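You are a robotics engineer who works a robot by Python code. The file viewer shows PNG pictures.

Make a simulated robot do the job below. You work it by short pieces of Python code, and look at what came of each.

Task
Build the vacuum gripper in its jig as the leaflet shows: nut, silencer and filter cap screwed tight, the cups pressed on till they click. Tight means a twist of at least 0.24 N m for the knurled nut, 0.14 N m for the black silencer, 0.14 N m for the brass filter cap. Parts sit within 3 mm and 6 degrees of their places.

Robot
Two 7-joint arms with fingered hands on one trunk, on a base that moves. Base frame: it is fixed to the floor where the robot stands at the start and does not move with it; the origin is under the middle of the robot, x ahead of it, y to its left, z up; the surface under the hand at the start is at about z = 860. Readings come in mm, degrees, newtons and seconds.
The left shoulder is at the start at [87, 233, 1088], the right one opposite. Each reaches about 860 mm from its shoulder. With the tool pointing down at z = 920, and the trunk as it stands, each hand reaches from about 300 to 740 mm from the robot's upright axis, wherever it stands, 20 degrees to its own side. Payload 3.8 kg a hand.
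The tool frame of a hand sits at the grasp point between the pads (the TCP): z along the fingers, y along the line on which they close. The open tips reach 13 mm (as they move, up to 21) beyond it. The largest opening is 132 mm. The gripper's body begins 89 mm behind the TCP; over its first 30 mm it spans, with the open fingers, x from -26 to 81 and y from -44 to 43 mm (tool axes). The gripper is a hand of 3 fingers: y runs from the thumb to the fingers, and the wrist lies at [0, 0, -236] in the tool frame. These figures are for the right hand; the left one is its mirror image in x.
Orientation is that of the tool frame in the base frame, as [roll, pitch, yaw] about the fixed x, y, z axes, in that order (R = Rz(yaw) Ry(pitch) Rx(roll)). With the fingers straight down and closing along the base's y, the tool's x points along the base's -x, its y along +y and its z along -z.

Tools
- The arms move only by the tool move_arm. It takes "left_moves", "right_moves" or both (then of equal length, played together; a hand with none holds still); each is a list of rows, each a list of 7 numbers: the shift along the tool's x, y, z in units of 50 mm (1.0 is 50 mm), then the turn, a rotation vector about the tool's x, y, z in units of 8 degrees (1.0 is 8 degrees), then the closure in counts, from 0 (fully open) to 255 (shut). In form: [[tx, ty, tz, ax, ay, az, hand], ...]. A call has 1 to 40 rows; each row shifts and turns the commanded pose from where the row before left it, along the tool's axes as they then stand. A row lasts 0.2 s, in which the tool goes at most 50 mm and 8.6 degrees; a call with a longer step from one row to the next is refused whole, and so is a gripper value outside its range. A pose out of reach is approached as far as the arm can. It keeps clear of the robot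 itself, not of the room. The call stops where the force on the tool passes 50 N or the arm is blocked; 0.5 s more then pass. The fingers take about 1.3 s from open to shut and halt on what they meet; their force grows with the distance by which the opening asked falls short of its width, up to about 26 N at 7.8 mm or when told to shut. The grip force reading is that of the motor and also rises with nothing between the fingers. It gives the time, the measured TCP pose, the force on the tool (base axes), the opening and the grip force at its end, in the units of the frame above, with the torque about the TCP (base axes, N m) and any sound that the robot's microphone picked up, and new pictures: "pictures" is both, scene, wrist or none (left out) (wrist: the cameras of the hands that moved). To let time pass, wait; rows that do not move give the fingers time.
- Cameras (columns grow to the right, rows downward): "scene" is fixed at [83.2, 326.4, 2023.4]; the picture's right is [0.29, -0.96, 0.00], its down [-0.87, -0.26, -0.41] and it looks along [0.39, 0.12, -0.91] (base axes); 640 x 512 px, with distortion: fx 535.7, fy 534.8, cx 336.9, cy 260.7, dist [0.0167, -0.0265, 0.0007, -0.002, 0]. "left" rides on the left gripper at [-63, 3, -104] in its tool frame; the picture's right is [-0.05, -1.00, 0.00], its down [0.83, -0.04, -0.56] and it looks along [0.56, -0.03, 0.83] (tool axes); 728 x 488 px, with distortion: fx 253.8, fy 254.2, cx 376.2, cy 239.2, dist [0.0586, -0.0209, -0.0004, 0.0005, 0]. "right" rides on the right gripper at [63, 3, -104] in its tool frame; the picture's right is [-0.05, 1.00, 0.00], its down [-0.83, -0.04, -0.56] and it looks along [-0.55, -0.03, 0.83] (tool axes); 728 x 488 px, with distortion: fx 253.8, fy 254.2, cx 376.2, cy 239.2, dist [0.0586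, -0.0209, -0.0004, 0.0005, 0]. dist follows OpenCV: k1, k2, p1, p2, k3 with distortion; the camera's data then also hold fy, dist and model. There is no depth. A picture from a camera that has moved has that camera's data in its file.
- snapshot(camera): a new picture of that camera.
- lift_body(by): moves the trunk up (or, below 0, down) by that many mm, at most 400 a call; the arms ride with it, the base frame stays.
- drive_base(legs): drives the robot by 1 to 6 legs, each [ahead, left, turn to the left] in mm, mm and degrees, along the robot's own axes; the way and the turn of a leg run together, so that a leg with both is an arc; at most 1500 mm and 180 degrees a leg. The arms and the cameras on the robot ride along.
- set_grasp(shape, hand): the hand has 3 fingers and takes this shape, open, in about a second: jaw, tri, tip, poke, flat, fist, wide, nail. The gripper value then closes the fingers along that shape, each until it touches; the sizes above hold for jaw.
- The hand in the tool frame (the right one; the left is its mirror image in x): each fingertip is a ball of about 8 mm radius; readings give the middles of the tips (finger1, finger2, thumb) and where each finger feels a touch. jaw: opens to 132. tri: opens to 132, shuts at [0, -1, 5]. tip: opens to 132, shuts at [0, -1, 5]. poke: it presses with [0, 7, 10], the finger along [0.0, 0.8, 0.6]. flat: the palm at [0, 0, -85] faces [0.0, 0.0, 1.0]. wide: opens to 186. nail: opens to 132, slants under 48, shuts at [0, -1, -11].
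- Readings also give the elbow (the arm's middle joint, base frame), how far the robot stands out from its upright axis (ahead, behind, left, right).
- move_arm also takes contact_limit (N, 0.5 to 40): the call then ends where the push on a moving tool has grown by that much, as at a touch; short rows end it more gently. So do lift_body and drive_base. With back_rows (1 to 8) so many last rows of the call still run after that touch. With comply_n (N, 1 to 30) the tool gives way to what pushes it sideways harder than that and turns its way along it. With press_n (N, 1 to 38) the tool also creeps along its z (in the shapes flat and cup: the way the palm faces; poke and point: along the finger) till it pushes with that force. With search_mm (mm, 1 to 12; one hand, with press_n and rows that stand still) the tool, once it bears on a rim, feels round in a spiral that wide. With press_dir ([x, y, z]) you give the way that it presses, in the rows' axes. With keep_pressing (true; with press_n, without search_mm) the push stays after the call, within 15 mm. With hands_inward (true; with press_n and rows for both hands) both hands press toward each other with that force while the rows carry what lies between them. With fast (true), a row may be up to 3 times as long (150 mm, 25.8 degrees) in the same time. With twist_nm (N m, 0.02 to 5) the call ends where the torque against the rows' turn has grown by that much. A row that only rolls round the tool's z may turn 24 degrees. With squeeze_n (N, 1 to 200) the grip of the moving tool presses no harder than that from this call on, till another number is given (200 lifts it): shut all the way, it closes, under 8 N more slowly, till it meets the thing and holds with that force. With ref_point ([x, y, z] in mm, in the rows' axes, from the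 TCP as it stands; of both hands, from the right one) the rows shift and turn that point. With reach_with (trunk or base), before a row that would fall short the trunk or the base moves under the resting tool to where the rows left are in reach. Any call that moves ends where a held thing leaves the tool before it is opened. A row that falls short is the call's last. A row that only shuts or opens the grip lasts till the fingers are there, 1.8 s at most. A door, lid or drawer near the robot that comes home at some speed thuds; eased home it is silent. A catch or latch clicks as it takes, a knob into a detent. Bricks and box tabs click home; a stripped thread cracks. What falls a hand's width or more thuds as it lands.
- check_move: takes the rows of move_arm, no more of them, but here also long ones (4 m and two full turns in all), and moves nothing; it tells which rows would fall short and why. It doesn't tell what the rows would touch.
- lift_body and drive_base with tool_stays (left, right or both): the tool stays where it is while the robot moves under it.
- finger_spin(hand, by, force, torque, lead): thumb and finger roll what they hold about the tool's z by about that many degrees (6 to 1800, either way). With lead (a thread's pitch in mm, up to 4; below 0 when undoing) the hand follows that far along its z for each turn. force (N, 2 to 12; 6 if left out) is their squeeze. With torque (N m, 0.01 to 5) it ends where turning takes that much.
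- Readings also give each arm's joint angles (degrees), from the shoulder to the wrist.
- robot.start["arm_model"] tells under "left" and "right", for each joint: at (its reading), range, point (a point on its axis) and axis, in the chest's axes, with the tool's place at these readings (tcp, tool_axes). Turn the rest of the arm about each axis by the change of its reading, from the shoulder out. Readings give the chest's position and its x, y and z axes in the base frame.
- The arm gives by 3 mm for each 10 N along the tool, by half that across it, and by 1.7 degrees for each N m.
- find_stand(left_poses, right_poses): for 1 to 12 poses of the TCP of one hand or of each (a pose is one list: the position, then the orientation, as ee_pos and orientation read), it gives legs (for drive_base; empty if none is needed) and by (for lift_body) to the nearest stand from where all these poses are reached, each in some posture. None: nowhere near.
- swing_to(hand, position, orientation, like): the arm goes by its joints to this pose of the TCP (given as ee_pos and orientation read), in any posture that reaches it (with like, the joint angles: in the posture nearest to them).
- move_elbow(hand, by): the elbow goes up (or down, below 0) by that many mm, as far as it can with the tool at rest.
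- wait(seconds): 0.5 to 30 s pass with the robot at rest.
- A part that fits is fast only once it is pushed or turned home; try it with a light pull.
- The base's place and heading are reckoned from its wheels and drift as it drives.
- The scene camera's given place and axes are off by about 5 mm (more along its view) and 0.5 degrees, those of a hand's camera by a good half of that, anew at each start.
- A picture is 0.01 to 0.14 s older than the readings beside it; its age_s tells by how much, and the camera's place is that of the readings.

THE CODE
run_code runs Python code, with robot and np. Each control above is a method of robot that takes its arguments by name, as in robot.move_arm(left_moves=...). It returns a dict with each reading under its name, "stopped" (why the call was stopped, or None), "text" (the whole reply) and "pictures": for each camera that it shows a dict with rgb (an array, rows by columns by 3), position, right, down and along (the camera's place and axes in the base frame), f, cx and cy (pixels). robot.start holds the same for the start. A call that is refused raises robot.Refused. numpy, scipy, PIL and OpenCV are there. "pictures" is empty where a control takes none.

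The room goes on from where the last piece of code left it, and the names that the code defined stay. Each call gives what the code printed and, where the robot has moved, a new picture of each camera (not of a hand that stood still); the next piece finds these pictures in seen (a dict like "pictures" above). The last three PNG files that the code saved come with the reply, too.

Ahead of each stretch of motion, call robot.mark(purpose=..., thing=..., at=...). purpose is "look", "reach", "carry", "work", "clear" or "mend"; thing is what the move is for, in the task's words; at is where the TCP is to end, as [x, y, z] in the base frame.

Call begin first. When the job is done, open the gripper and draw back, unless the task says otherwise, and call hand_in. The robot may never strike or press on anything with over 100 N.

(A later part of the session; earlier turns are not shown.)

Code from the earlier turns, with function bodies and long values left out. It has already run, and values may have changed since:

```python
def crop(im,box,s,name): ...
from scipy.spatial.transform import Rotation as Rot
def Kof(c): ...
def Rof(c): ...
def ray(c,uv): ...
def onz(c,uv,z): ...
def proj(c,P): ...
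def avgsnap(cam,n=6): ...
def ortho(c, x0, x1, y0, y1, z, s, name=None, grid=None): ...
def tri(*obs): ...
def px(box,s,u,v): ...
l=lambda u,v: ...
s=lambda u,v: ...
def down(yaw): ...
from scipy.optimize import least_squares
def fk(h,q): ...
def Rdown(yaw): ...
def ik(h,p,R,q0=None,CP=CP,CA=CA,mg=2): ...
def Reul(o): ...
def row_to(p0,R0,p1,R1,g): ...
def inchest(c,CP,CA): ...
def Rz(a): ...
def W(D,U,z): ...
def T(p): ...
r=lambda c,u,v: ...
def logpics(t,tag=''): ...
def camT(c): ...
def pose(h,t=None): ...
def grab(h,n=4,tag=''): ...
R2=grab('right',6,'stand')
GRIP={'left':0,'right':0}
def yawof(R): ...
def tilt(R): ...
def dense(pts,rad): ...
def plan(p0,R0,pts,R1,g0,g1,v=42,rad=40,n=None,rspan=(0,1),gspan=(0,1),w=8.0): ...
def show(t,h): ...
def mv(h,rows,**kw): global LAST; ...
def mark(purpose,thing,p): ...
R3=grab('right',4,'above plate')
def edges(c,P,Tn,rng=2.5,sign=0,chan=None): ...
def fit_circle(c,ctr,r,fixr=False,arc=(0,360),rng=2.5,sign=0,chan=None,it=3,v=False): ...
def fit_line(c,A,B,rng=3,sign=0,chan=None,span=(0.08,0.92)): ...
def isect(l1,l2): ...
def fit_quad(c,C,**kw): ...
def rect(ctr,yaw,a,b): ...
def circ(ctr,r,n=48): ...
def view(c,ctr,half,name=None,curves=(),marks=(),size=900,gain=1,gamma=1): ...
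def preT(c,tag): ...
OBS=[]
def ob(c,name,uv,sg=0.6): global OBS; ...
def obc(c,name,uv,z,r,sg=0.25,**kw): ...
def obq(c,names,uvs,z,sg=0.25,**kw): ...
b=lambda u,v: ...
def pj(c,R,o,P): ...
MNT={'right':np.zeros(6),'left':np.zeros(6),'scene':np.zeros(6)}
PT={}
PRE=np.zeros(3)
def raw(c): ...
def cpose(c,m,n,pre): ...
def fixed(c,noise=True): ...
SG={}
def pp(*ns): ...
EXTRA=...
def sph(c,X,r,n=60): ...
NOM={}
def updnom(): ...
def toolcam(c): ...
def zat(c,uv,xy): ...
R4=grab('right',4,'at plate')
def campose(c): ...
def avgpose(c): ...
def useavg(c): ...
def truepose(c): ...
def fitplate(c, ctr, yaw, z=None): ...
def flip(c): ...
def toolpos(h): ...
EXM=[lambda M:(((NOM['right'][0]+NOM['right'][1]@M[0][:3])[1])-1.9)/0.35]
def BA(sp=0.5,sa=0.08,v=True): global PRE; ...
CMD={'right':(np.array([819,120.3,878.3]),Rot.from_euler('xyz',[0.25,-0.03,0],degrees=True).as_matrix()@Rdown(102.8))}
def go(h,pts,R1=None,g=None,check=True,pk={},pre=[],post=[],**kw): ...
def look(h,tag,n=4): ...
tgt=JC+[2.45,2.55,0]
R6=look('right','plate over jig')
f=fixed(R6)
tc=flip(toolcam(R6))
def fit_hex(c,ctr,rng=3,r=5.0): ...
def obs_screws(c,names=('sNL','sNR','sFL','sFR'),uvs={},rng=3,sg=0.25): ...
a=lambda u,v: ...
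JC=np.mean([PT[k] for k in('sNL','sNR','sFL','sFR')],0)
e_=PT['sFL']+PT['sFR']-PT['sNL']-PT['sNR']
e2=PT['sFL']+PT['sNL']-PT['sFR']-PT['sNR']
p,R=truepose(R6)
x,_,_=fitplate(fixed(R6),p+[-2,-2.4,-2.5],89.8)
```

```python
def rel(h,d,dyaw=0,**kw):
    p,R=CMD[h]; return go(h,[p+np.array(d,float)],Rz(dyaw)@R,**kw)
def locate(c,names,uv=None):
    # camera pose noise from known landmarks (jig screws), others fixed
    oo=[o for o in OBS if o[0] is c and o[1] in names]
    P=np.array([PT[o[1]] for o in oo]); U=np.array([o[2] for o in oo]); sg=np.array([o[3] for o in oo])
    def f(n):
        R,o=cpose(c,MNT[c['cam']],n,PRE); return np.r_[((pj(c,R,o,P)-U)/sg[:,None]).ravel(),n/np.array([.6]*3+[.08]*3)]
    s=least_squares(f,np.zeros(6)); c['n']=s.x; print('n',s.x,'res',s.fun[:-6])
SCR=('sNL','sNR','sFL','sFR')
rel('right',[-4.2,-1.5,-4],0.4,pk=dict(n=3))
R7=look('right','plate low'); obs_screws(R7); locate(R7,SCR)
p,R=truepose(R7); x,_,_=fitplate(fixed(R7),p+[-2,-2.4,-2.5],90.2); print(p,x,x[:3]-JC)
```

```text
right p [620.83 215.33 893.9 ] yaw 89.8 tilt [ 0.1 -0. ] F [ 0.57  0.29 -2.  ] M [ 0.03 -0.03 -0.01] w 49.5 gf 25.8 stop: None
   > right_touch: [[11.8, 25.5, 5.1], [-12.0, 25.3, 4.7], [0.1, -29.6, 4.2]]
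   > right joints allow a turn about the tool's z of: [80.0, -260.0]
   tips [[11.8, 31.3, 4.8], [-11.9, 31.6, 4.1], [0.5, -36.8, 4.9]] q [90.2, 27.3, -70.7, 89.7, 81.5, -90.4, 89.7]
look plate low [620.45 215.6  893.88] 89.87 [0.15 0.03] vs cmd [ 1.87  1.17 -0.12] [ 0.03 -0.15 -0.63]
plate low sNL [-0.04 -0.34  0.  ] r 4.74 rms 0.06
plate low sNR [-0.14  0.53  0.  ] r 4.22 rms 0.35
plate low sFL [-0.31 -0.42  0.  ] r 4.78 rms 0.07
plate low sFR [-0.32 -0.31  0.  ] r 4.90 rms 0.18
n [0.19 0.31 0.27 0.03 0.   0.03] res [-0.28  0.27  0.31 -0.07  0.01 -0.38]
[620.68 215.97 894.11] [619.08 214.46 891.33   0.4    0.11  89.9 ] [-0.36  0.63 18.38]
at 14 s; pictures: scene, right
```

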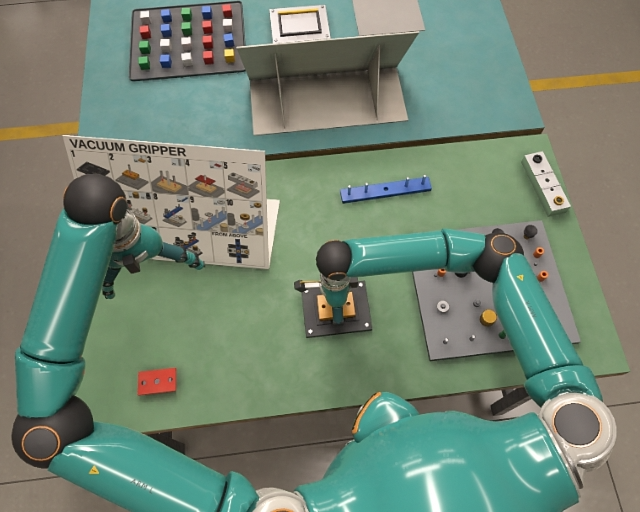

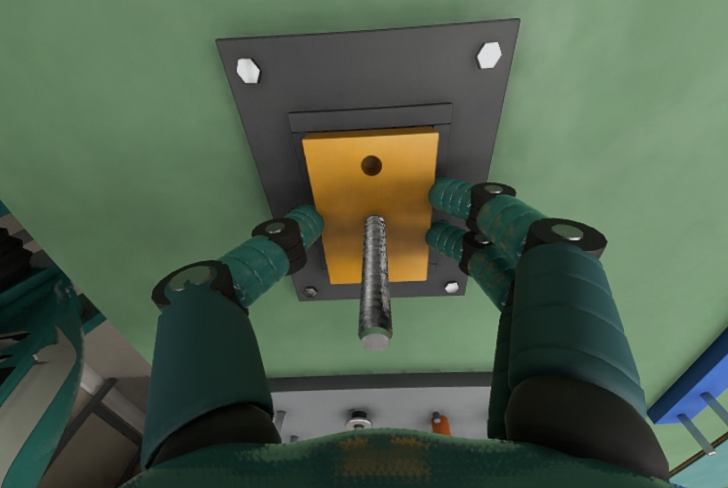

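```python
p,R=CMD['right']
t=go('right',[p+[0.2,-0.5,-1.5],p+[0.2,-0.5,-10]],Rz(0.2)@R,pk=dict(n=6,rad=1),contact_limit=4)
R8=look('right','plate set'); obs_screws(R8); locate(R8,SCR)
p,R=truepose(R8); x,_,_=fitplate(fixed(R8),p+[-2,-2.4,-2.5],90.2); print(p,x,x[:3]-JC)
```

```text
right p [621.61 214.87 890.  ] yaw 90.3 tilt [ 0.1 -0.1] F [-0.22 -0.01 -1.7 ] M [-0.01 -0.02  0.01] w 49.5 gf 25.7 stop: stopped in row 6 (right hand): the force on the tool changed by as much as was asked; the commanded pose now lies on the row's line, as far along as the tool got
   > right_touch: [[11.6, 26.1, 4.4], [-12.3, 26.1, 5.0], [0.0, -29.4, 3.5]]
   > right joints allow a turn about the tool's z of: [80.0, -260.0]
   > stopped in row 6 (right hand): the force on the tool changed by as much as was asked; the commanded pose now lies on the row's line, as far along as the tool got
   tips [[11.8, 31.3, 4.8], [-11.9, 31.6, 4.1], [0.5, -36.8, 4.9]] q [89.8, 27.1, -70.9, 89.6, 81.0, -90.0, 89.1]
   CMD reset
look plate set [621.26 215.54 889.55] 90.40 [0.11 0.01] vs cmd [-0.35  0.67 -0.45] [ 0.11 -0.01  0.1 ]
plate set sNL [ 0.19 -0.04  0.  ] r 4.76 rms 0.06
plate set sNR [ 0.24 -0.21  0.  ] r 4.32 rms 0.26
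plate set sFL [ 0.45 -0.04  0.  ] r 4.77 rms 0.06
plate set sFR [ 0.55 -0.59  0.  ] r 4.82 rms 0.10
n [-0.24  0.02 -0.32  0.01  0.04 -0.  ] res [ 0.12  0.02 -0.06  0.65  0.08 -0.03 -0.38 -0.7 ]
[620.94 215.58 889.22] [619.32 214.05 886.45   0.44   0.1   90.41] [-0.12  0.23 13.5 ]
at 16 s; pictures: scene, right
```

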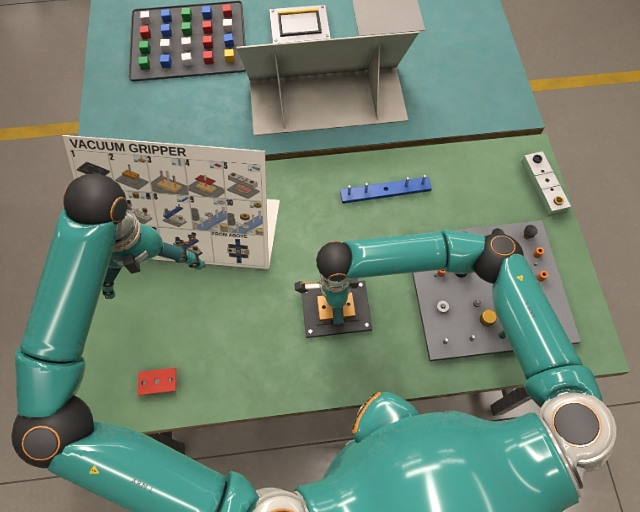

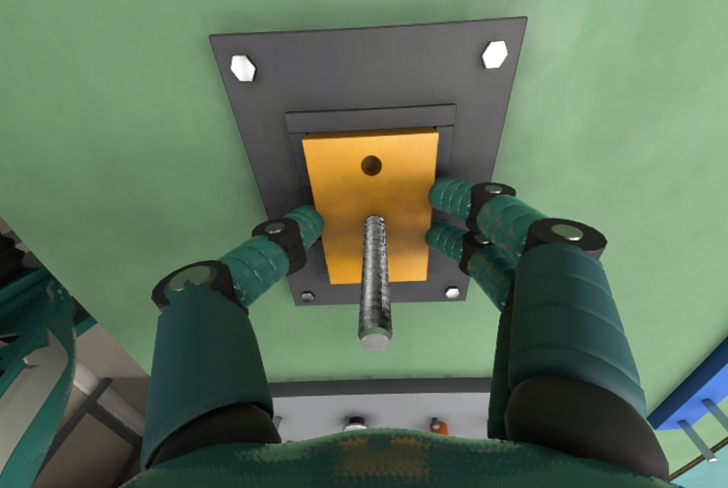

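```python
t=mv('right',[[0,0,0,0,0,0,255]]*4,press_n=3); CMD['right']=pose('right')
R9=look('right','plate pressed'); obs_screws(R9); locate(R9,SCR)
p,R=truepose(R9); x,_,_=fitplate(fixed(R9),p+[-2,-2.4,-2.5],90.2); print(p,x,x[:3]-JC)
```

```text
right p [620.33 216.65 888.6 ] yaw 90.3 tilt [0.3 0. ] F [ 2.21 -0.45  1.8 ] M [ 0.04 -0.17 -0.01] w 49.5 gf 26.7 stop: None
   > right_touch: [[11.8, 28.1, 8.4], [-12.2, 26.4, 5.6], [-0.1, -30.5, 4.9]]
   > right joints allow a turn about the tool's z of: [80.0, -260.0]
   tips [[11.8, 31.3, 4.8], [-11.9, 31.6, 4.1], [0.5, -36.8, 4.9]] q [89.7, 27.2, -71.0, 89.9, 80.7, -89.9, 89.4]
look plate pressed [620.35 216.97 888.23] 90.28 [0.31 0.13] vs cmd [ 0.03  0.32 -0.37] [ 0.12 -0.01 -0.02]
plate pressed sNL [0.22 1.33 0.  ] r 4.75 rms 0.06
plate pressed sNR [0.2  2.11 0.  ] r 4.27 rms 0.20
plate pressed sFL [-0.33  1.28  0.  ] r 4.75 rms 0.07
plate pressed sFR [-0.29  1.9   0.  ] r 4.87 rms 0.15
n [ 0.09 -1.21  0.61 -0.04  0.01  0.01] res [-0.17  0.35  0.06  0.33  0.37  0.01 -0.35 -0.32]
[620.44 215.69 888.87] [618.99 214.16 886.07   0.18  -0.17  90.25] [-0.46  0.34 13.12]
at 17 s; pictures: scene
```

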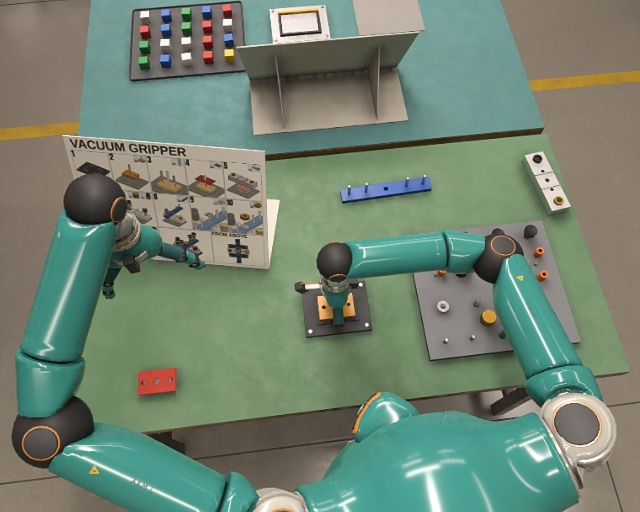

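```python
p,R=CMD['right']
mark('clear','base plate',[612,170,950])
go('right',[[p[0],p[1],915],[612,170,950]],R,g=90,pre=[[0,0,0,0,0,0,108]],pk=dict(v=30,rad=20))
R10=look('right','plate in jig'); obs_screws(R10)
f=fixed(R10); view(f,[JC[0],JC[1],884],110,'a.png',size=1100)
```

```text
right p [614.48 168.52 948.9 ] yaw 90.4 tilt [ 0.  -0.1] F [-0.15  0.4  -0.5 ] M [0.01 0.03 0.  ] w 85.3 gf 0.1 stop: None
   > right joints allow a turn about the tool's z of: [80.0, -260.0]
   tips [[12.3, 51.3, 5.7], [-12.3, 50.5, 5.5], [0.2, -52.3, 3.9]] q [91.4, 36.5, -65.7, 100.3, 86.6, -95.6, 91.2]
look plate in jig [614.5  168.56 949.24] 90.41 [ 0.02 -0.06] vs cmd [ 2.5  -1.44 -0.76] [-0.07  0.28  0.11]
sNL fail
plate in jig sNR [0.13 0.77 0.  ] r 4.79 rms 0.33
sFL fail
plate in jig sFR [0.53 0.73 0.  ] r 4.92 rms 0.10
a.png origin (273, -10) scale 5
at 19 s; pictures: scene, right, a.png
```

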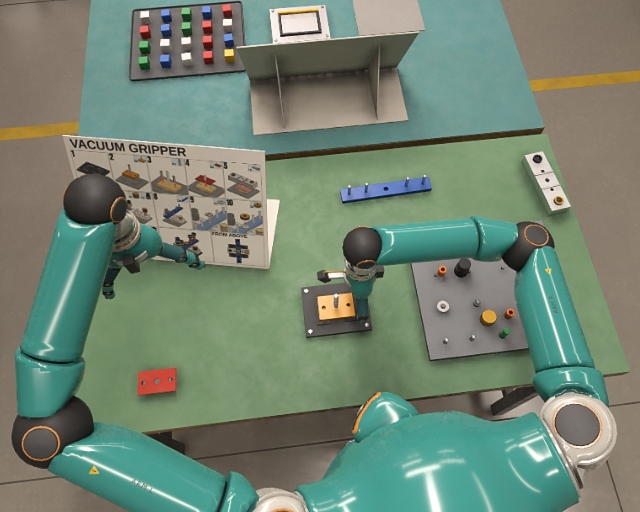

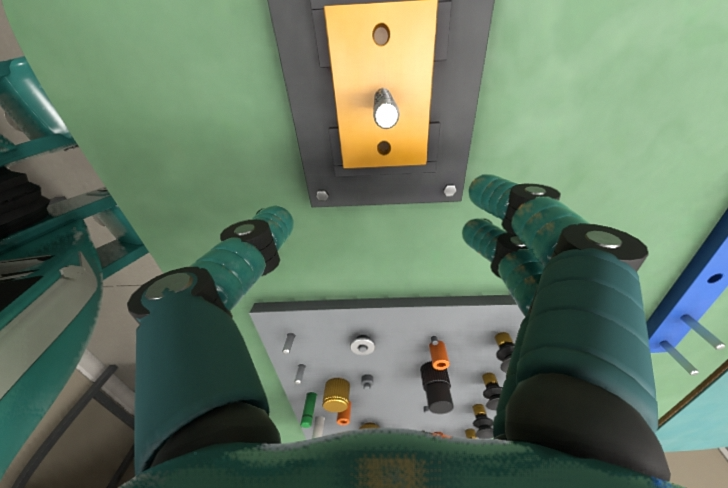

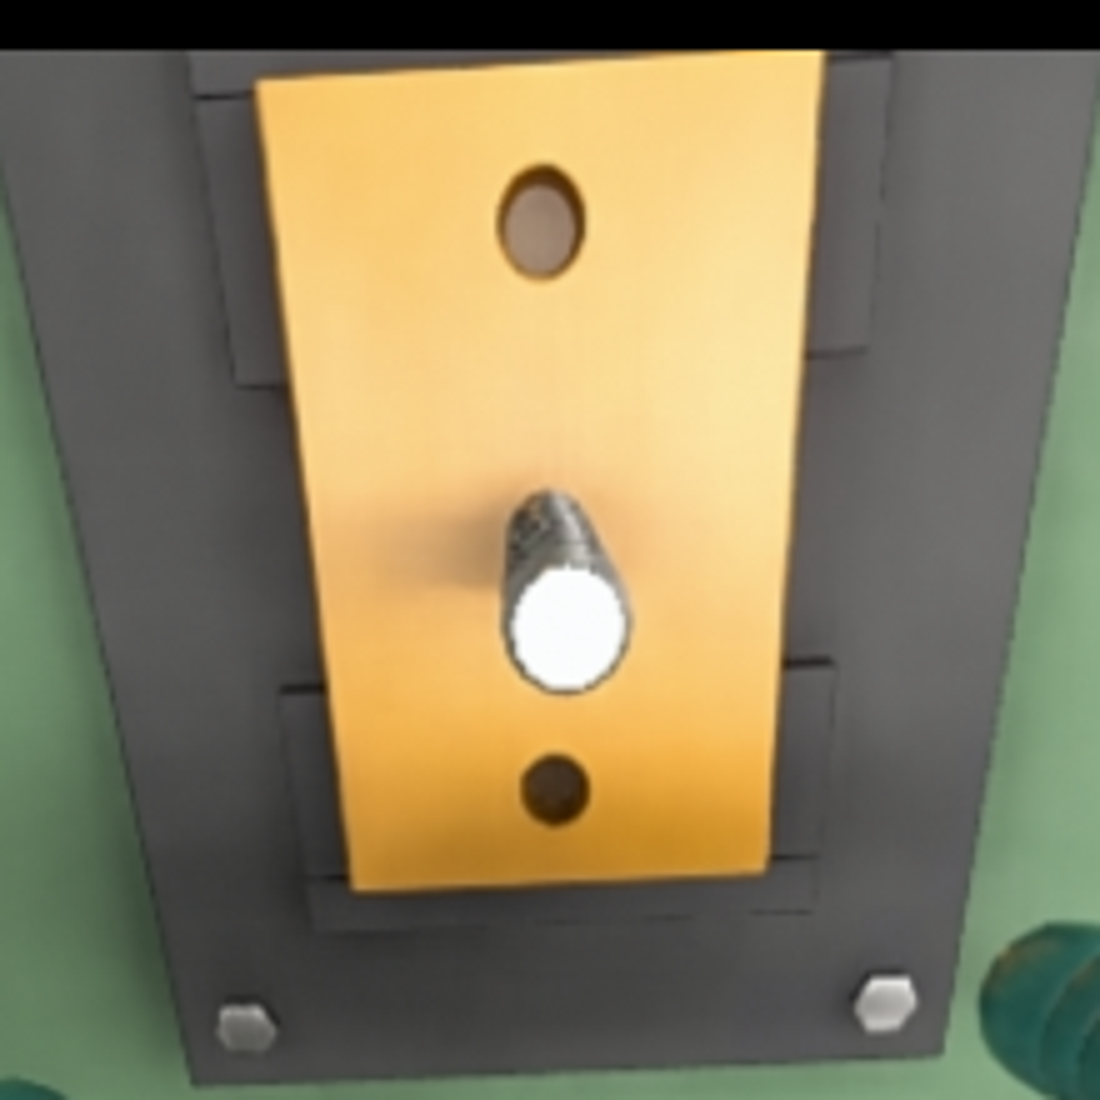

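```python
def obp(c,name,r,z=None,sg=0.3,rng=3,guess=None,**kw):
    f=fixed(c); g=PT[name] if guess is None else np.array(guess,float)
    r_=fit_circle(f,g,r,rng=rng,**kw)
    if r_ is None: print(name,'fail'); return
    print(c['tag'],name,r_[0],'d',r_[0]-g,'r %.2f rms %.2f'%r_[1:]); ob(c,name,proj(f,r_[0]),sg); return r_[0]
obs_screws(R10,('sNR','sFR')); ob(R10,'sNR',px((273,-10),5,246,1028),.4)
obp(R10,'barhole',5.7); obp(R10,'sl1',4,sg=.5)
f=fixed(R10)
view(f,(375,365),(135,80),'a.png',size=1620,marks=[PT[k] for k in('pin1','pin2','green','cap','washer','sil','sl1','peg','tNL','sl2','white')])
```

```text
plate in jig sNR [0.13 0.77 0.  ] r 4.79 rms 0.33
plate in jig sFR [0.53 0.73 0.  ] r 4.92 rms 0.10
plate in jig barhole [922.82  52.01 872.32] d [0.65 1.07 0.  ] r 5.73 rms 0.18
plate in jig sl1 [676.79 -45.78 895.51] d [ 0.81 -3.    0.  ] r 4.35 rms 0.40
a.png origin (240, 285) scale 6
at 19 s; pictures: a.png
```

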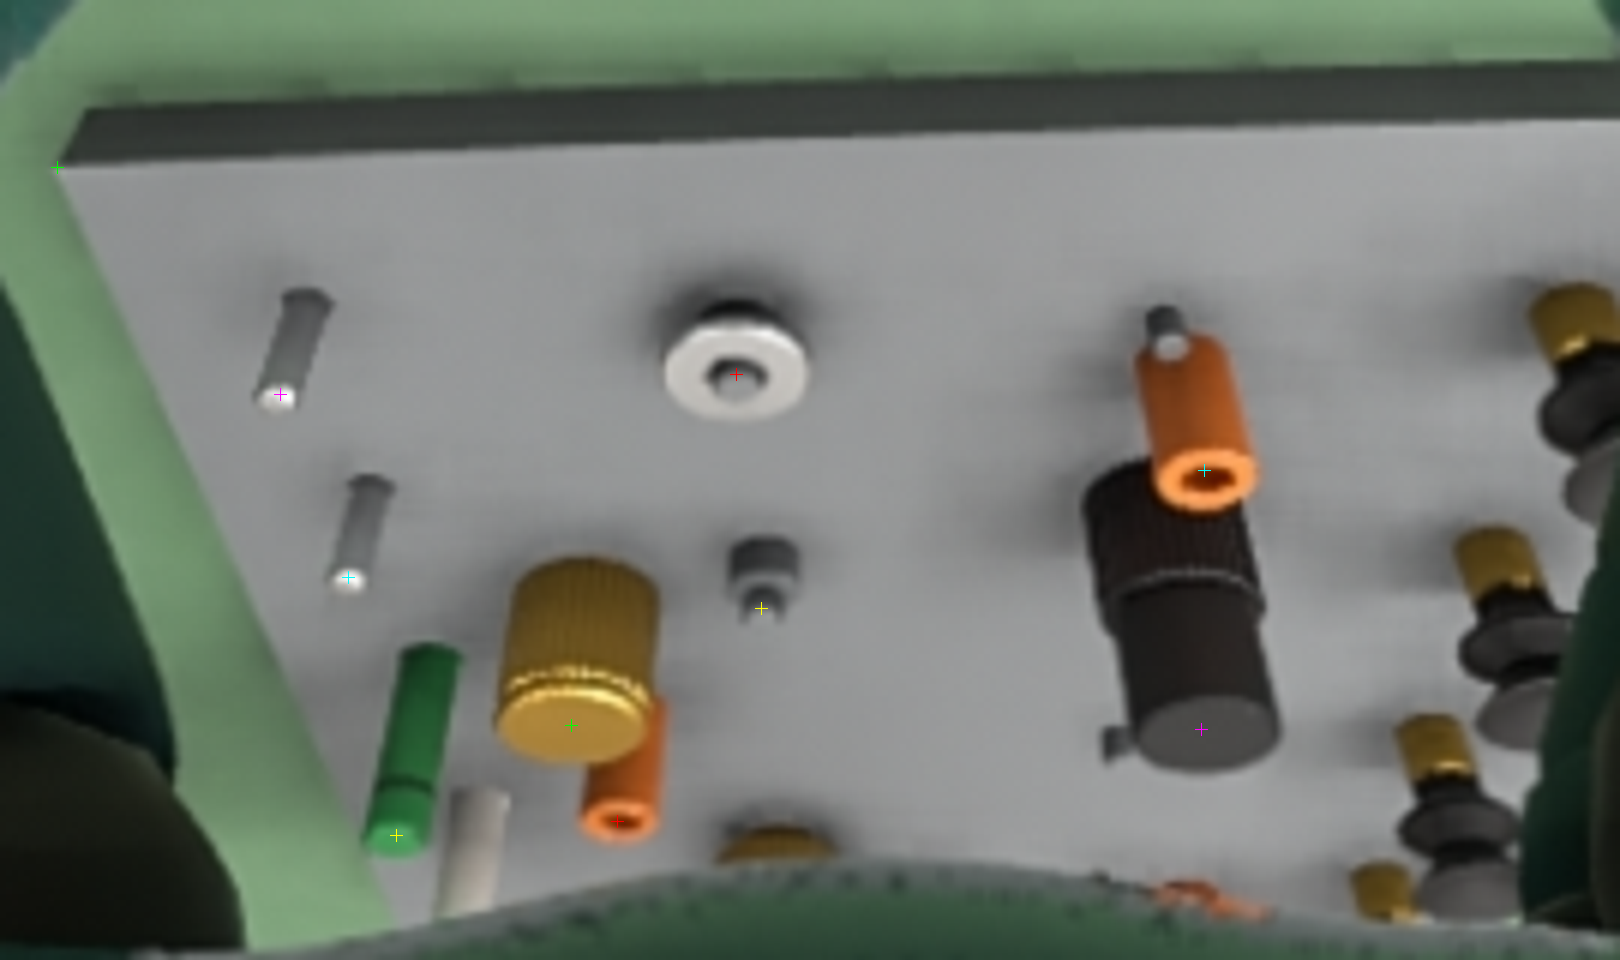

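```python
a=lambda u,v:px((240,285),6,u,v)
for n,q in dict(pin1=a(277,399),pin2=a(347,581),green=a(395,839),cap=a(572,728),sl2=a(620,821),washer=a(737,373),sil=a(1208,733),sl1=a(1206,479),peg1=a(1171,345),tNL=a(55,167)).items(): ob(R10,n,q,.5)
for c in (R7,R8,R9):
    OBS=[o for o in OBS if not(o[0] is c and o[1]=='sNR')]
BA(v=False); pp('pin1','pin2','tNL','washer','sil','sl1','cap','green','white')
f=fixed(R10); z=884.0
hl=fit_circle(f,[619.4,242,z],4.45,v=True); hr=fit_circle(f,[619.4,186,z],4.45,v=True); sd=fit_circle(f,[619.4,214,z+67],4,v=True)
C=fit_quad(f,rect([619.4,214,z],0.2,56,80)[[0,1,2,3]],chan=(1,0,-.3)); print(C,np.linalg.norm(C-np.roll(C,1,0),axis=1))
mark('reach','dowel pin',PT['pin1'])
t=robot.set_grasp(shape='tri',hand='right'); LAST=t; GRIP['right']=0; show(t,'right')
go('right',[[PT['pin1'][0],PT['pin1'][1]+15,945],[PT['pin1'][0],PT['pin1'][1],912]],90,g=190,pk=dict(v=40,rad=25))
R11=look('right','over pin1')
```

```text
right [-1.45  3.65 -0.63  0.28  0.09 -0.22] +- [0.28 1.23 1.75 0.06 0.07 0.09] [  60.67    2.43 -107.21]
left [ 0.16  0.22  5.34 -0.38 -0.    0.16] +- [1.12 1.63 1.88 0.16 0.11 0.12] [ -59.29    2.85 -100.21]
scene [ -0.85  -4.04 -10.09   0.32  -0.08  -0.77] +- [3.82 4.41 2.75 0.21 0.18 0.15] 
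pre [-1.67 -0.17  0.09] cost 127.98709141882952 dof 287
pin1     [509.98 -17.03 892.99] +- [0.65 0.69 2.18]
pin2     [510.01 -77.27 893.09] +- [0.75 0.79 2.2 ]
tNL      [474.81  22.45 874.22] +- [0.66 0.71 2.19]
washer   [590.3  -26.89 885.06] +- [0.56 0.61 2.18]
sil      [674.65 -88.49 918.18] +- [0.81 1.2  2.31]
sl1      [674.86 -41.24 897.96] +- [0.78 1.18 2.37]
cap      [ 549.97 -121.25  900.92] +- [0.77 0.82 2.21]
green    [ 510.22 -147.9   909.29] +- [0.82 0.83 2.19]
white    [ 510.25 -218.35  908.9 ] +- [0.95 0.94 2.22]
circle [619.01 242.16 884.  ] r 4.59 rms 0.04 48
circle [619.17 186.06 884.  ] r 4.47 rms 0.08 48
circle [619.19 214.06 951.  ] r 4.05 rms 0.07 48
[[591.21 173.97 884.  ]
 [647.22 174.21 884.  ]
 [647.04 254.17 884.  ]
 [591.22 254.15 884.  ]] [80.19 56.01 79.97 55.82]
right p [614.35 168.47 948.8 ] yaw 90.3 tilt [ 0.  -0.1] F [-1.02 -0.31  0.1 ] M [ 0.04 -0.01  0.02] w 131.7 gf 0.1 stop: None
   tips [[12.3, 74.7, 5.8], [-12.8, 73.0, 6.0], [-0.1, -73.4, 3.6]] q [91.4, 36.4, -65.7, 100.2, 86.6, -95.6, 91.2]
right p [511.62 -17.9  912.  ] yaw 90.3 tilt [-0.1  0.2] F [ 0.26  0.32 -0.6 ] M [ 0.    0.01 -0.02] w 38.9 gf 2.0 stop: None
   > right joints allow a turn about the tool's z of: [70.0, -270.0]
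   tips [[12.3, 26.1, 4.6], [-12.0, 25.8, 5.7], [-0.1, -30.3, 3.7]] q [73.3, 69.4, -62.4, 141.1, 84.2, -88.9, 96.7]
look over pin1 [511.21 -17.73 911.26] 90.34 [-0.18  0.21] vs cmd [ 1.22 -0.7  -0.74] [0.21 0.17 0.34]
at 22 s; pictures: scene, right
```

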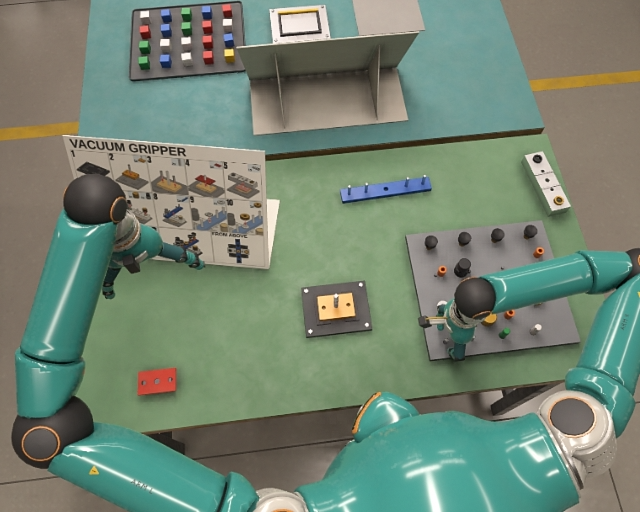

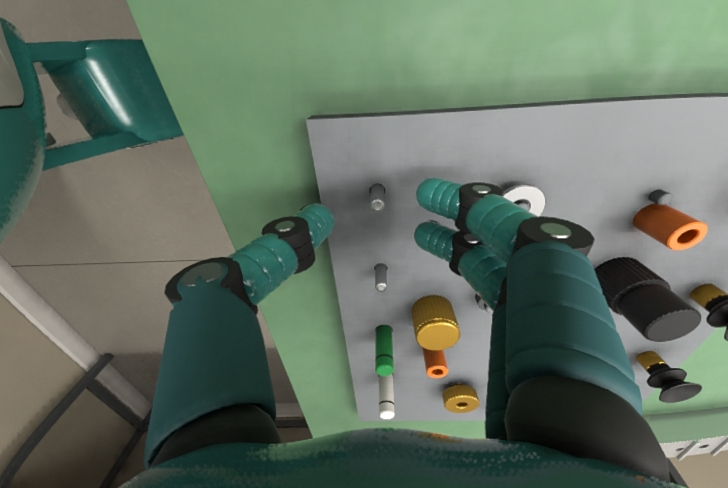

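```python
mv('right',[[0,0,0,0,0,0,232]])
R12=look('right','over pin1 narrow')
view(R12,(376,225),70,'a.png')
```

```text
right p [511.97 -17.62 912.4 ] yaw 90.3 tilt [-0.1  0.1] F [0.15 0.59 0.6 ] M [ 0.01 -0.    0.01] w 11.7 gf 0.1 stop: None
   > right joints allow a turn about the tool's z of: [70.0, -270.0]
   tips [[11.8, 12.4, 3.5], [-12.2, 12.5, 4.6], [-0.1, -12.0, 2.6]] q [73.4, 69.3, -62.4, 141.1, 84.2, -89.0, 96.8]
look over pin1 narrow [511.58 -17.41 911.62] 90.33 [-0.16  0.15] vs cmd [ 1.6  -0.38 -0.38] [0.15 0.16 0.33]
a.png origin (306, 155) scale 6
at 23 s; pictures: scene, right, a.png
```

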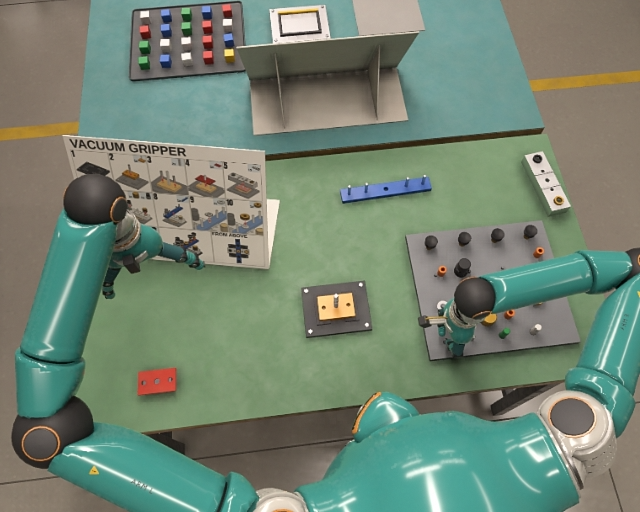

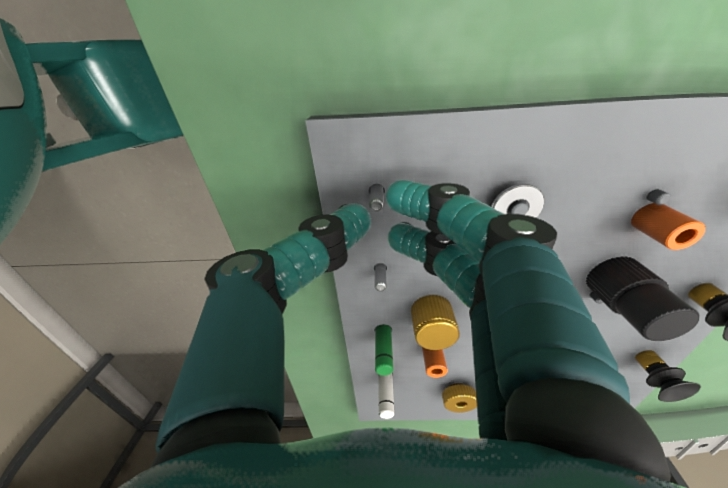

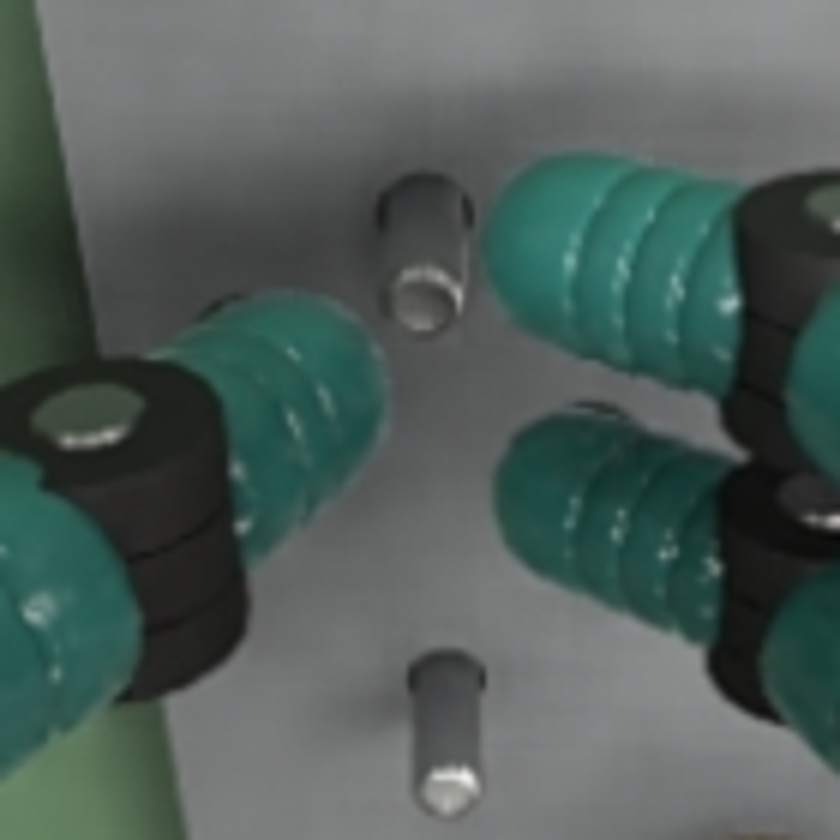

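```python
t=robot.set_grasp(shape='tip',hand='right'); LAST=t; GRIP['right']=0; show(t,'right')
mv('right',[[0,0,0,0,0,0,222]])
R13=look('right','over pin1 tip')
view(R13,(376,225),70,'a.png')
```

```text
right p [511.88 -17.58 912.3 ] yaw 90.3 tilt [-0.1  0.1] F [-0.51 -0.65 -0.1 ] M [0.04 0.01 0.03] w 124.6 gf 0.0 stop: None
   tips [[11.2, 71.7, 6.1], [-11.9, 72.2, 5.9], [0.1, -74.1, 5.1]] q [73.4, 69.3, -62.4, 141.1, 84.2, -89.0, 96.8]
right p [511.97 -17.62 912.3 ] yaw 90.3 tilt [-0.1  0.1] F [-1.18  0.31  1.  ] M [-0.01  0.04  0.01] w 16.6 gf 0.0 stop: None
   > right joints allow a turn about the tool's z of: [70.0, -270.0]
   tips [[11.8, 13.2, 3.9], [-11.8, 13.4, 5.5], [-0.3, -14.9, 2.3]] q [73.4, 69.3, -62.4, 141.1, 84.2, -89.0, 96.8]
look over pin1 tip [511.56 -17.46 911.57] 90.33 [-0.16  0.15] vs cmd [ 1.58 -0.43 -0.43] [0.15 0.16 0.33]
a.png origin (306, 155) scale 6
at 27 s; pictures: scene, right, a.png
```

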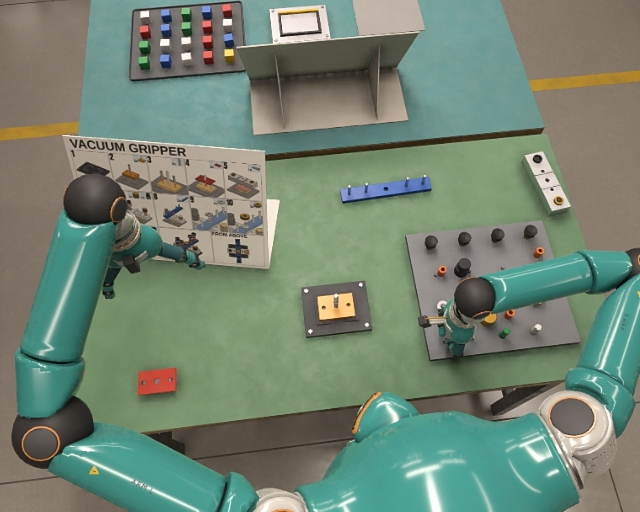

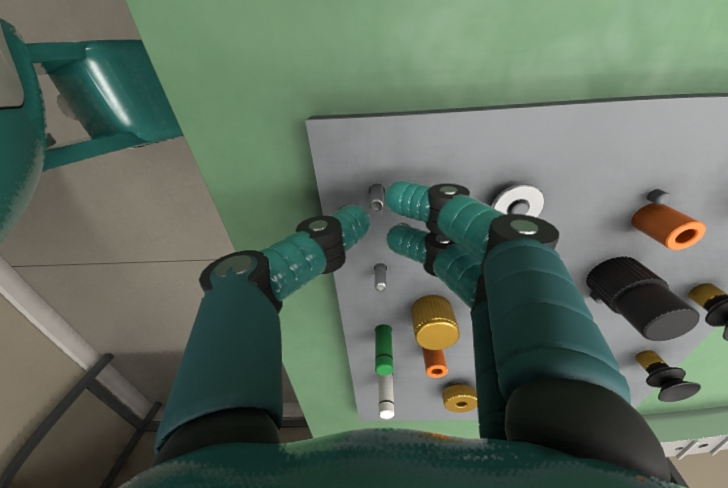

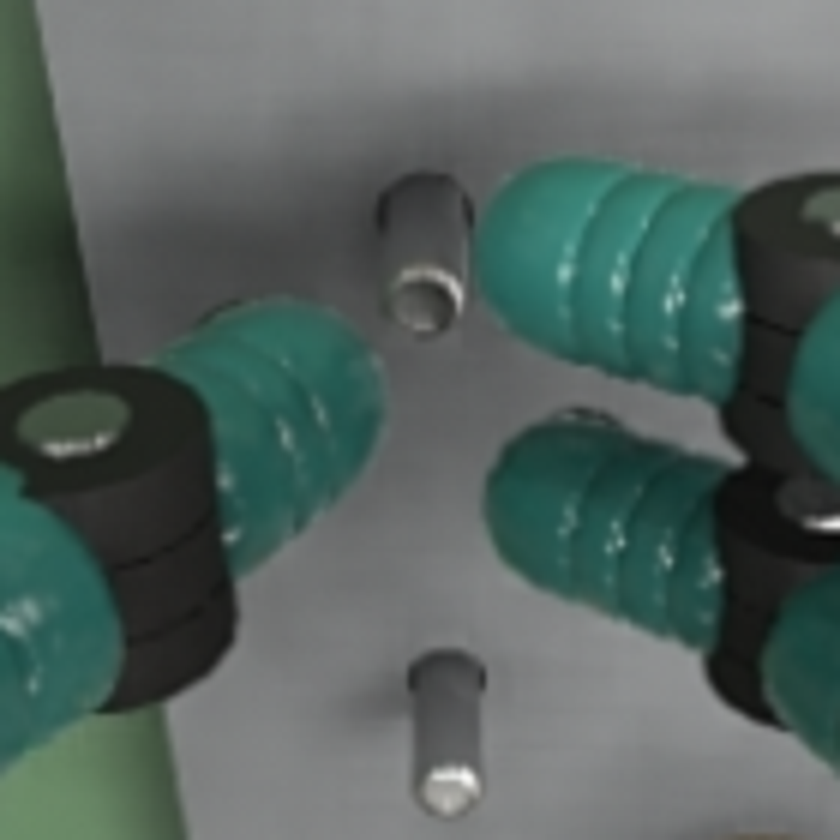

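```python
t=robot.snapshot(camera='right'); print(t.keys()); print(t['text'])
c=robot.check_move(right_moves=[[0,0,0,0,0,0,255]]); print(c['text'])
tc=toolcam(R13)
def fit_tip(tc,X,r,arc):
    X=np.array(X,float); x=np.r_[X[:2],r]
    for it in range(3):
        P=sph(tc,np.r_[x[:2],X[2]],x[2],72)[:-1]; Tn=np.roll(P,-1,0)-np.roll(P,1,0); Tn/=np.linalg.norm(Tn,axis=1,keepdims=True)
        uv=proj(tc,P); cu=proj(tc,np.r_[x[:2],X[2]]); an=np.degrees(np.arctan2(*(uv-cu).T[::-1])); sel=((an-arc[0])%360)<(arc[1]-arc[0])
        e,s_,n=edges(tc,P[sel],Tn[sel],5 if it==0 else 2,chan=(-1,.7,.3)); d=ray(tc,e[s_>2])
        s=least_squares(lambda x:np.linalg.norm(np.cross(np.r_[x[:2],X[2]]-tc['position'],d),axis=1)-x[2],x,loss='soft_l1',f_scale=.1); x=s.x
    return x,np.std(s.fun)
for X,r_,arc in [([12,12,5],7.5,(110,275)),([-12,12,5],7.5,(110,260)),([0,-13,4],8.5,(-110,30))]:
    print(fit_tip(tc,X,r_,arc), fit_tip(toolcam(R12),X,r_,arc))
view(tc,(376,225),50,'a.png',curves=[sph(tc,np.array(x),8) for x in LAST['right_fingertips']])
```

```text
dict_keys(['stopped', 'text', 'taken', 'pictures'])
taken
every row is in reach
right fingertips at the last pose, as now bent (base frame): [[481.0, 209.0, 908.0], [491.0, 187.0, 907.0], [460.0, 187.0, 909.0]]
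(array([10.02, 11.25,  7.29]), np.float64(0.09165635163690548)) (array([10.49, 11.91,  7.29]), np.float64(0.07582678187577371))
(array([-14.02,  11.92,   7.64]), np.float64(0.1488937528404243)) (array([-13.11,  12.23,   7.3 ]), np.float64(0.16054838698499868))
(array([ -1.68, -12.02,   8.  ]), np.float64(0.09573507926947494)) (array([ -0.83, -11.74,   7.89]), np.float64(0.1313879604278809))
a.png origin (326, 175) scale 9
at 27 s; pictures: scene, a.png
```

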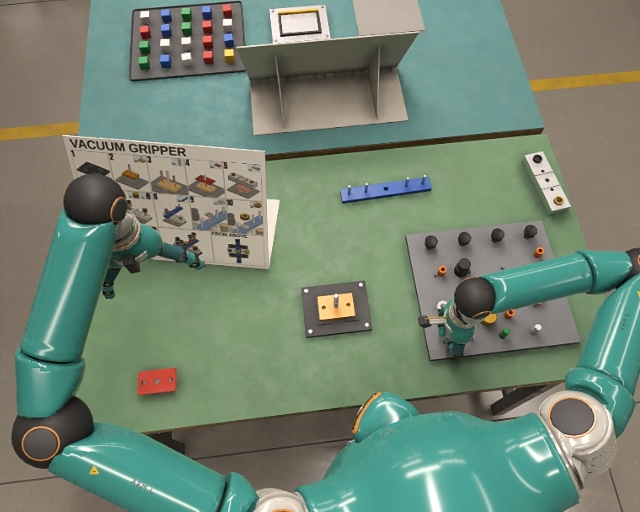

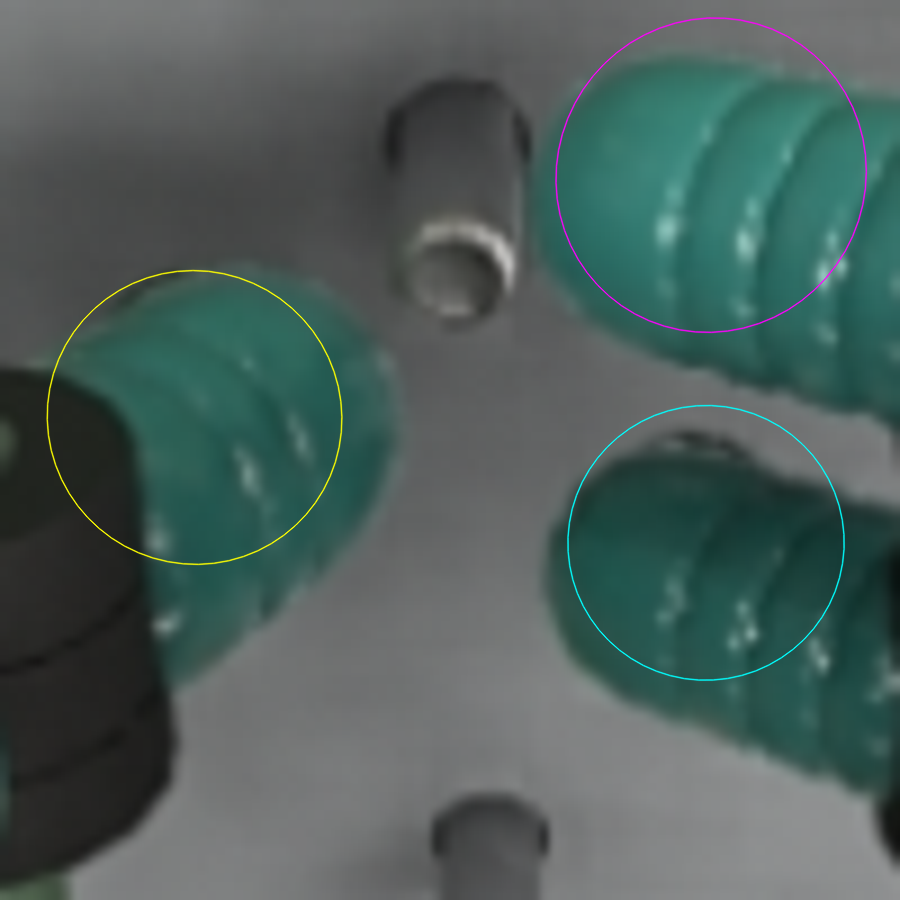

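```python
f=fixed(R11)
view(f,(400,260),(110,170),'a.png',size=1360,marks=[PT[k] for k in('pin1','pin2','green','cap','washer','nut','sl2','tNL','white')])
view(f,(620,270),(108,140),'b.png',size=1200,marks=[PT[k] for k in('washer','sil','sl1','c3','peg1')],gain=1.3)
```

```text
a.png origin (290, 90) scale 4
b.png origin (512, 130) scale 4
at 27 s; pictures: a.png, b.png
```

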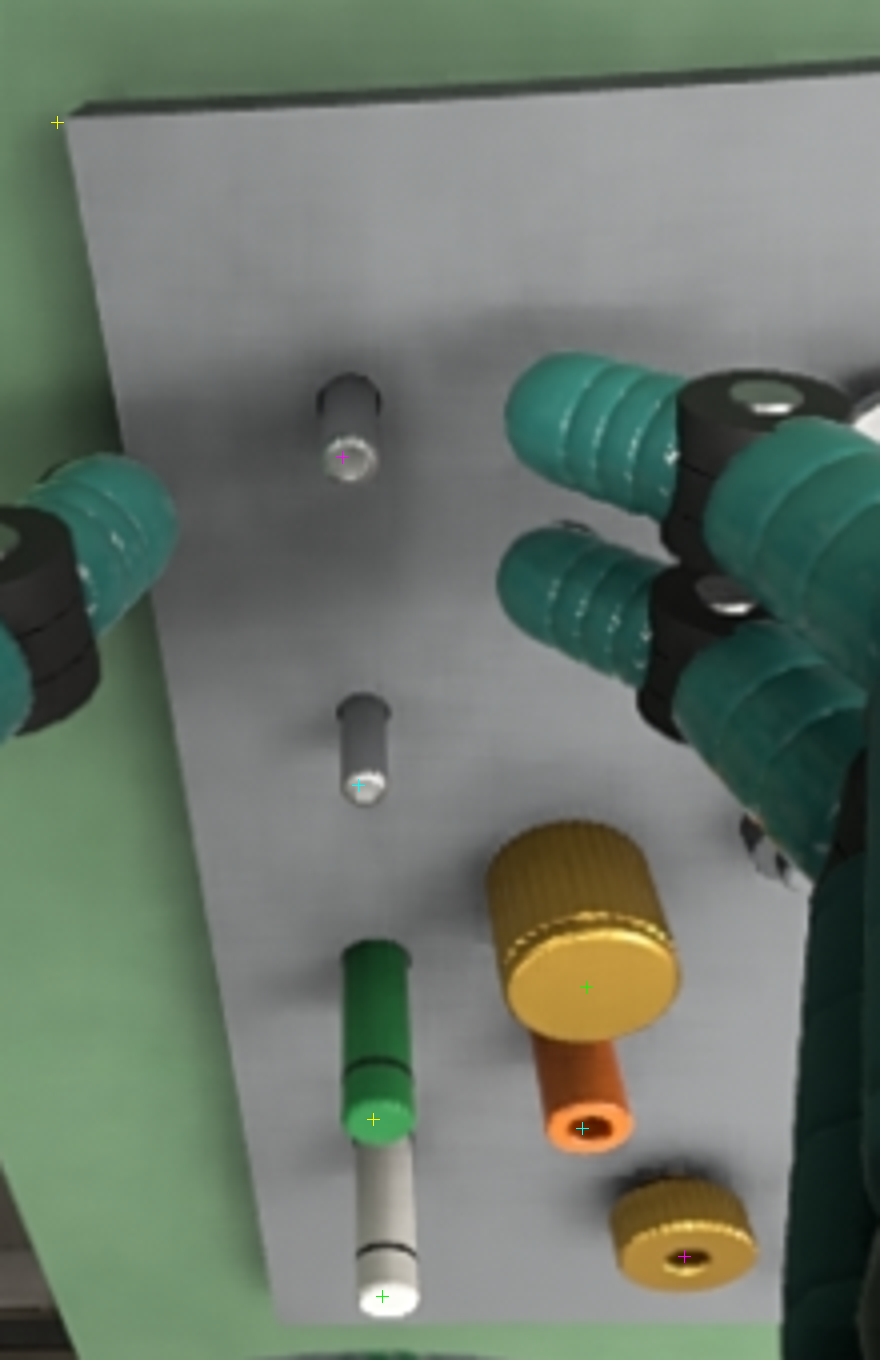

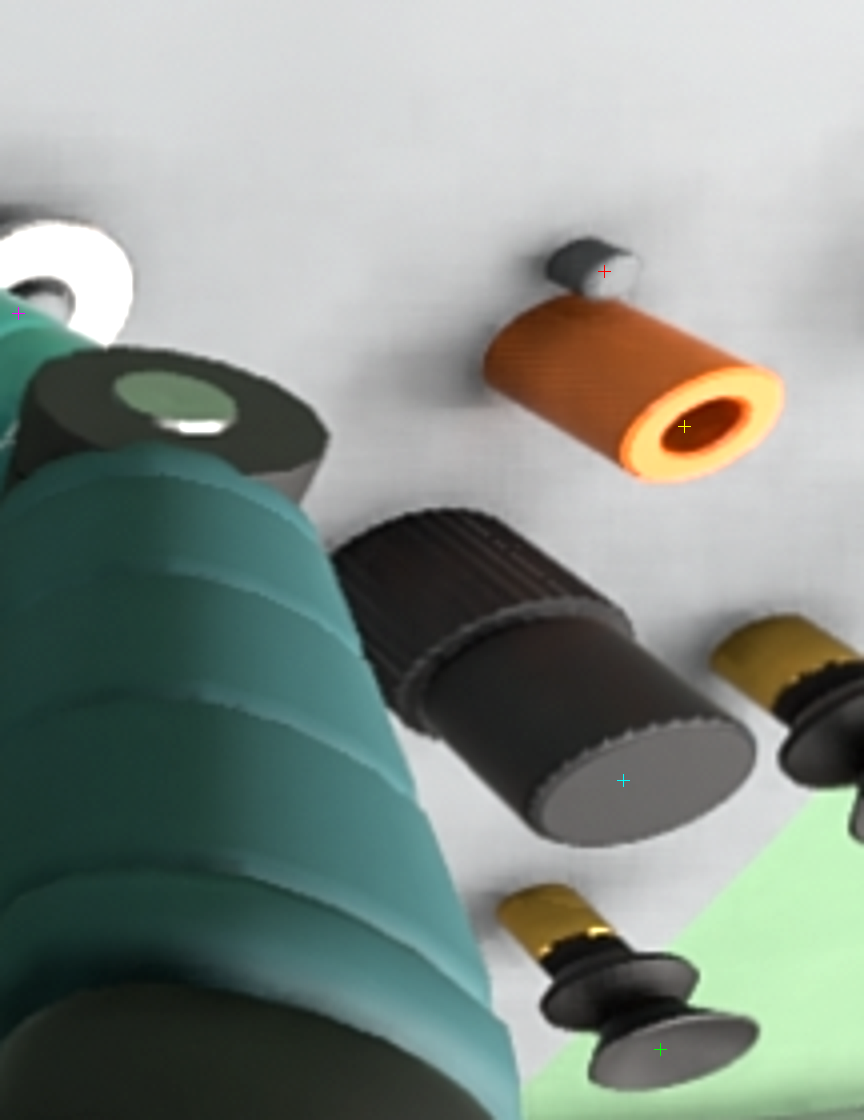

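```python
a=lambda u,v:px((290,90),4,u,v)
for n,q in dict(pin1=a(351,461),pin2=a(365,789),green=a(380,1122),white=a(389,1298),tNL=a(66,117),tNR=a(281,1323),nut=a(687,1258)).items(): ob(R11,n,q,.4)
obp(R11,'cap',14.5,sg=.4,arc=(180,360)); obp(R11,'sl2',4.2,sg=.4)
a=lambda u,v:px((512,130),4,u,v); f=fixed(R11)
obp(R11,'sl1',4.2,guess=onz(f,[a(705,424)],PT['sl1'][2])); obp(R11,'sil',13,guess=onz(f,[a(645,783)],PT['sil'][2]),sg=.5); obp(R11,'c3',13,guess=onz(f,[a(675,1052)],PT['c3'][2]),sg=.5)
BA(v=False); pp('pin1','pin2','tNL','cap','green','white','nut','sl1','sl2','sil')
p,R=truepose(R11); print(p); rel_=R.T@(PT['pin1']-p); print('pin top in tool',rel_)
tc=toolcam(R13); print(onz(tc,[px((326,175),9,460,277)],rel_[2]+0.3))
```

```text
over pin1 cap [ 551.41 -122.14  900.92] d [ 1.43 -0.89  0.  ] r 15.29 rms 0.19
over pin1 sl2 [ 555.39 -171.73  898.01] d [1.59 0.03 0.  ] r 4.42 rms 0.31
over pin1 sl1 [677.1  -41.36 897.96] d [-0.36 -0.29  0.  ] r 4.42 rms 0.14
over pin1 sil [678.11 -90.09 918.18] d [-0.07 -0.77  0.  ] r 14.21 rms 0.28
over pin1 c3 [ 749.59 -189.32  907.11] d [-0.32 -0.39  0.  ] r 15.39 rms 0.53
right [-1.44  3.79 -0.67  0.24  0.11 -0.29] +- [0.27 1.21 1.75 0.06 0.06 0.08] [  60.58    2.42 -107.32]
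left [ 0.57  0.47  5.53 -0.41  0.05  0.1 ] +- [1.07 1.6  1.86 0.16 0.11 0.11] [ -58.99    2.42 -100.18]
scene [-0.44 -4.52 -8.91  0.31 -0.1  -0.82] +- [3.77 4.39 2.58 0.2  0.18 0.13] 
pre [-0.75  0.01  0.09] cost 141.99334491734646 dof 311
pin1     [510.56 -17.27 893.69] +- [0.5  0.56 2.15]
pin2     [510.62 -77.41 893.82] +- [0.57 0.66 2.17]
tNL      [475.57  22.64 874.59] +- [0.51 0.55 2.16]
cap      [ 550.61 -121.11  901.55] +- [0.59 0.7  2.16]
green    [ 510.99 -147.73  909.93] +- [0.64 0.71 2.15]
white    [ 511.2  -218.03  909.57] +- [0.74 0.81 2.16]
nut      [ 586.79 -244.45  890.13] +- [0.85 0.96 2.21]
sl1      [675.15 -40.82 898.53] +- [0.67 0.64 2.17]
sl2      [ 554.66 -171.48  898.36] +- [0.66 0.74 2.17]
sil      [675.04 -88.04 919.22] +- [0.73 0.8  2.17]
[510.58 -17.79 910.86]
pin top in tool [ 0.46  0.04 17.17]
[-0.12 -0.33 17.47]
at 27 s; pictures: none, as the robot has not moved
```

```python
p,R=CMD['right']
go('right',[p+[0.2,-5.4,-5],p+[0.2,-5.4,-18.3]],R,g=206,pk=dict(n=5,rad=4,gspan=(0,.3)))
R14=look('right','at pin1')
tc=toolcam(R14); view(tc,(376,225),50,'a.png',curves=[circ([5.6,-0.5,-1],4),circ([5.6,-0.5,18],4.4)])
```

```text
right p [510.67 -22.95 893.6 ] yaw 90.3 tilt [-0.1  0.2] F [-0.11 -0.5   0.1 ] M [-0.02  0.01  0.03] w 26.6 gf 0.1 stop: None
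   > right joints allow a turn about the tool's z of: [80.0, -270.0]
   tips [[12.3, 21.2, 5.3], [-11.8, 21.1, 4.7], [-0.5, -22.2, 4.1]] q [70.7, 69.7, -63.8, 140.9, 80.7, -87.6, 95.7]
look at pin1 [509.88 -22.28 893.86] 90.37 [-0.19  0.21] vs cmd [-0.3   0.15  0.16] [0.21 0.19 0.37]
a.png origin (326, 175) scale 9
at 28 s; pictures: scene, right, a.png
```

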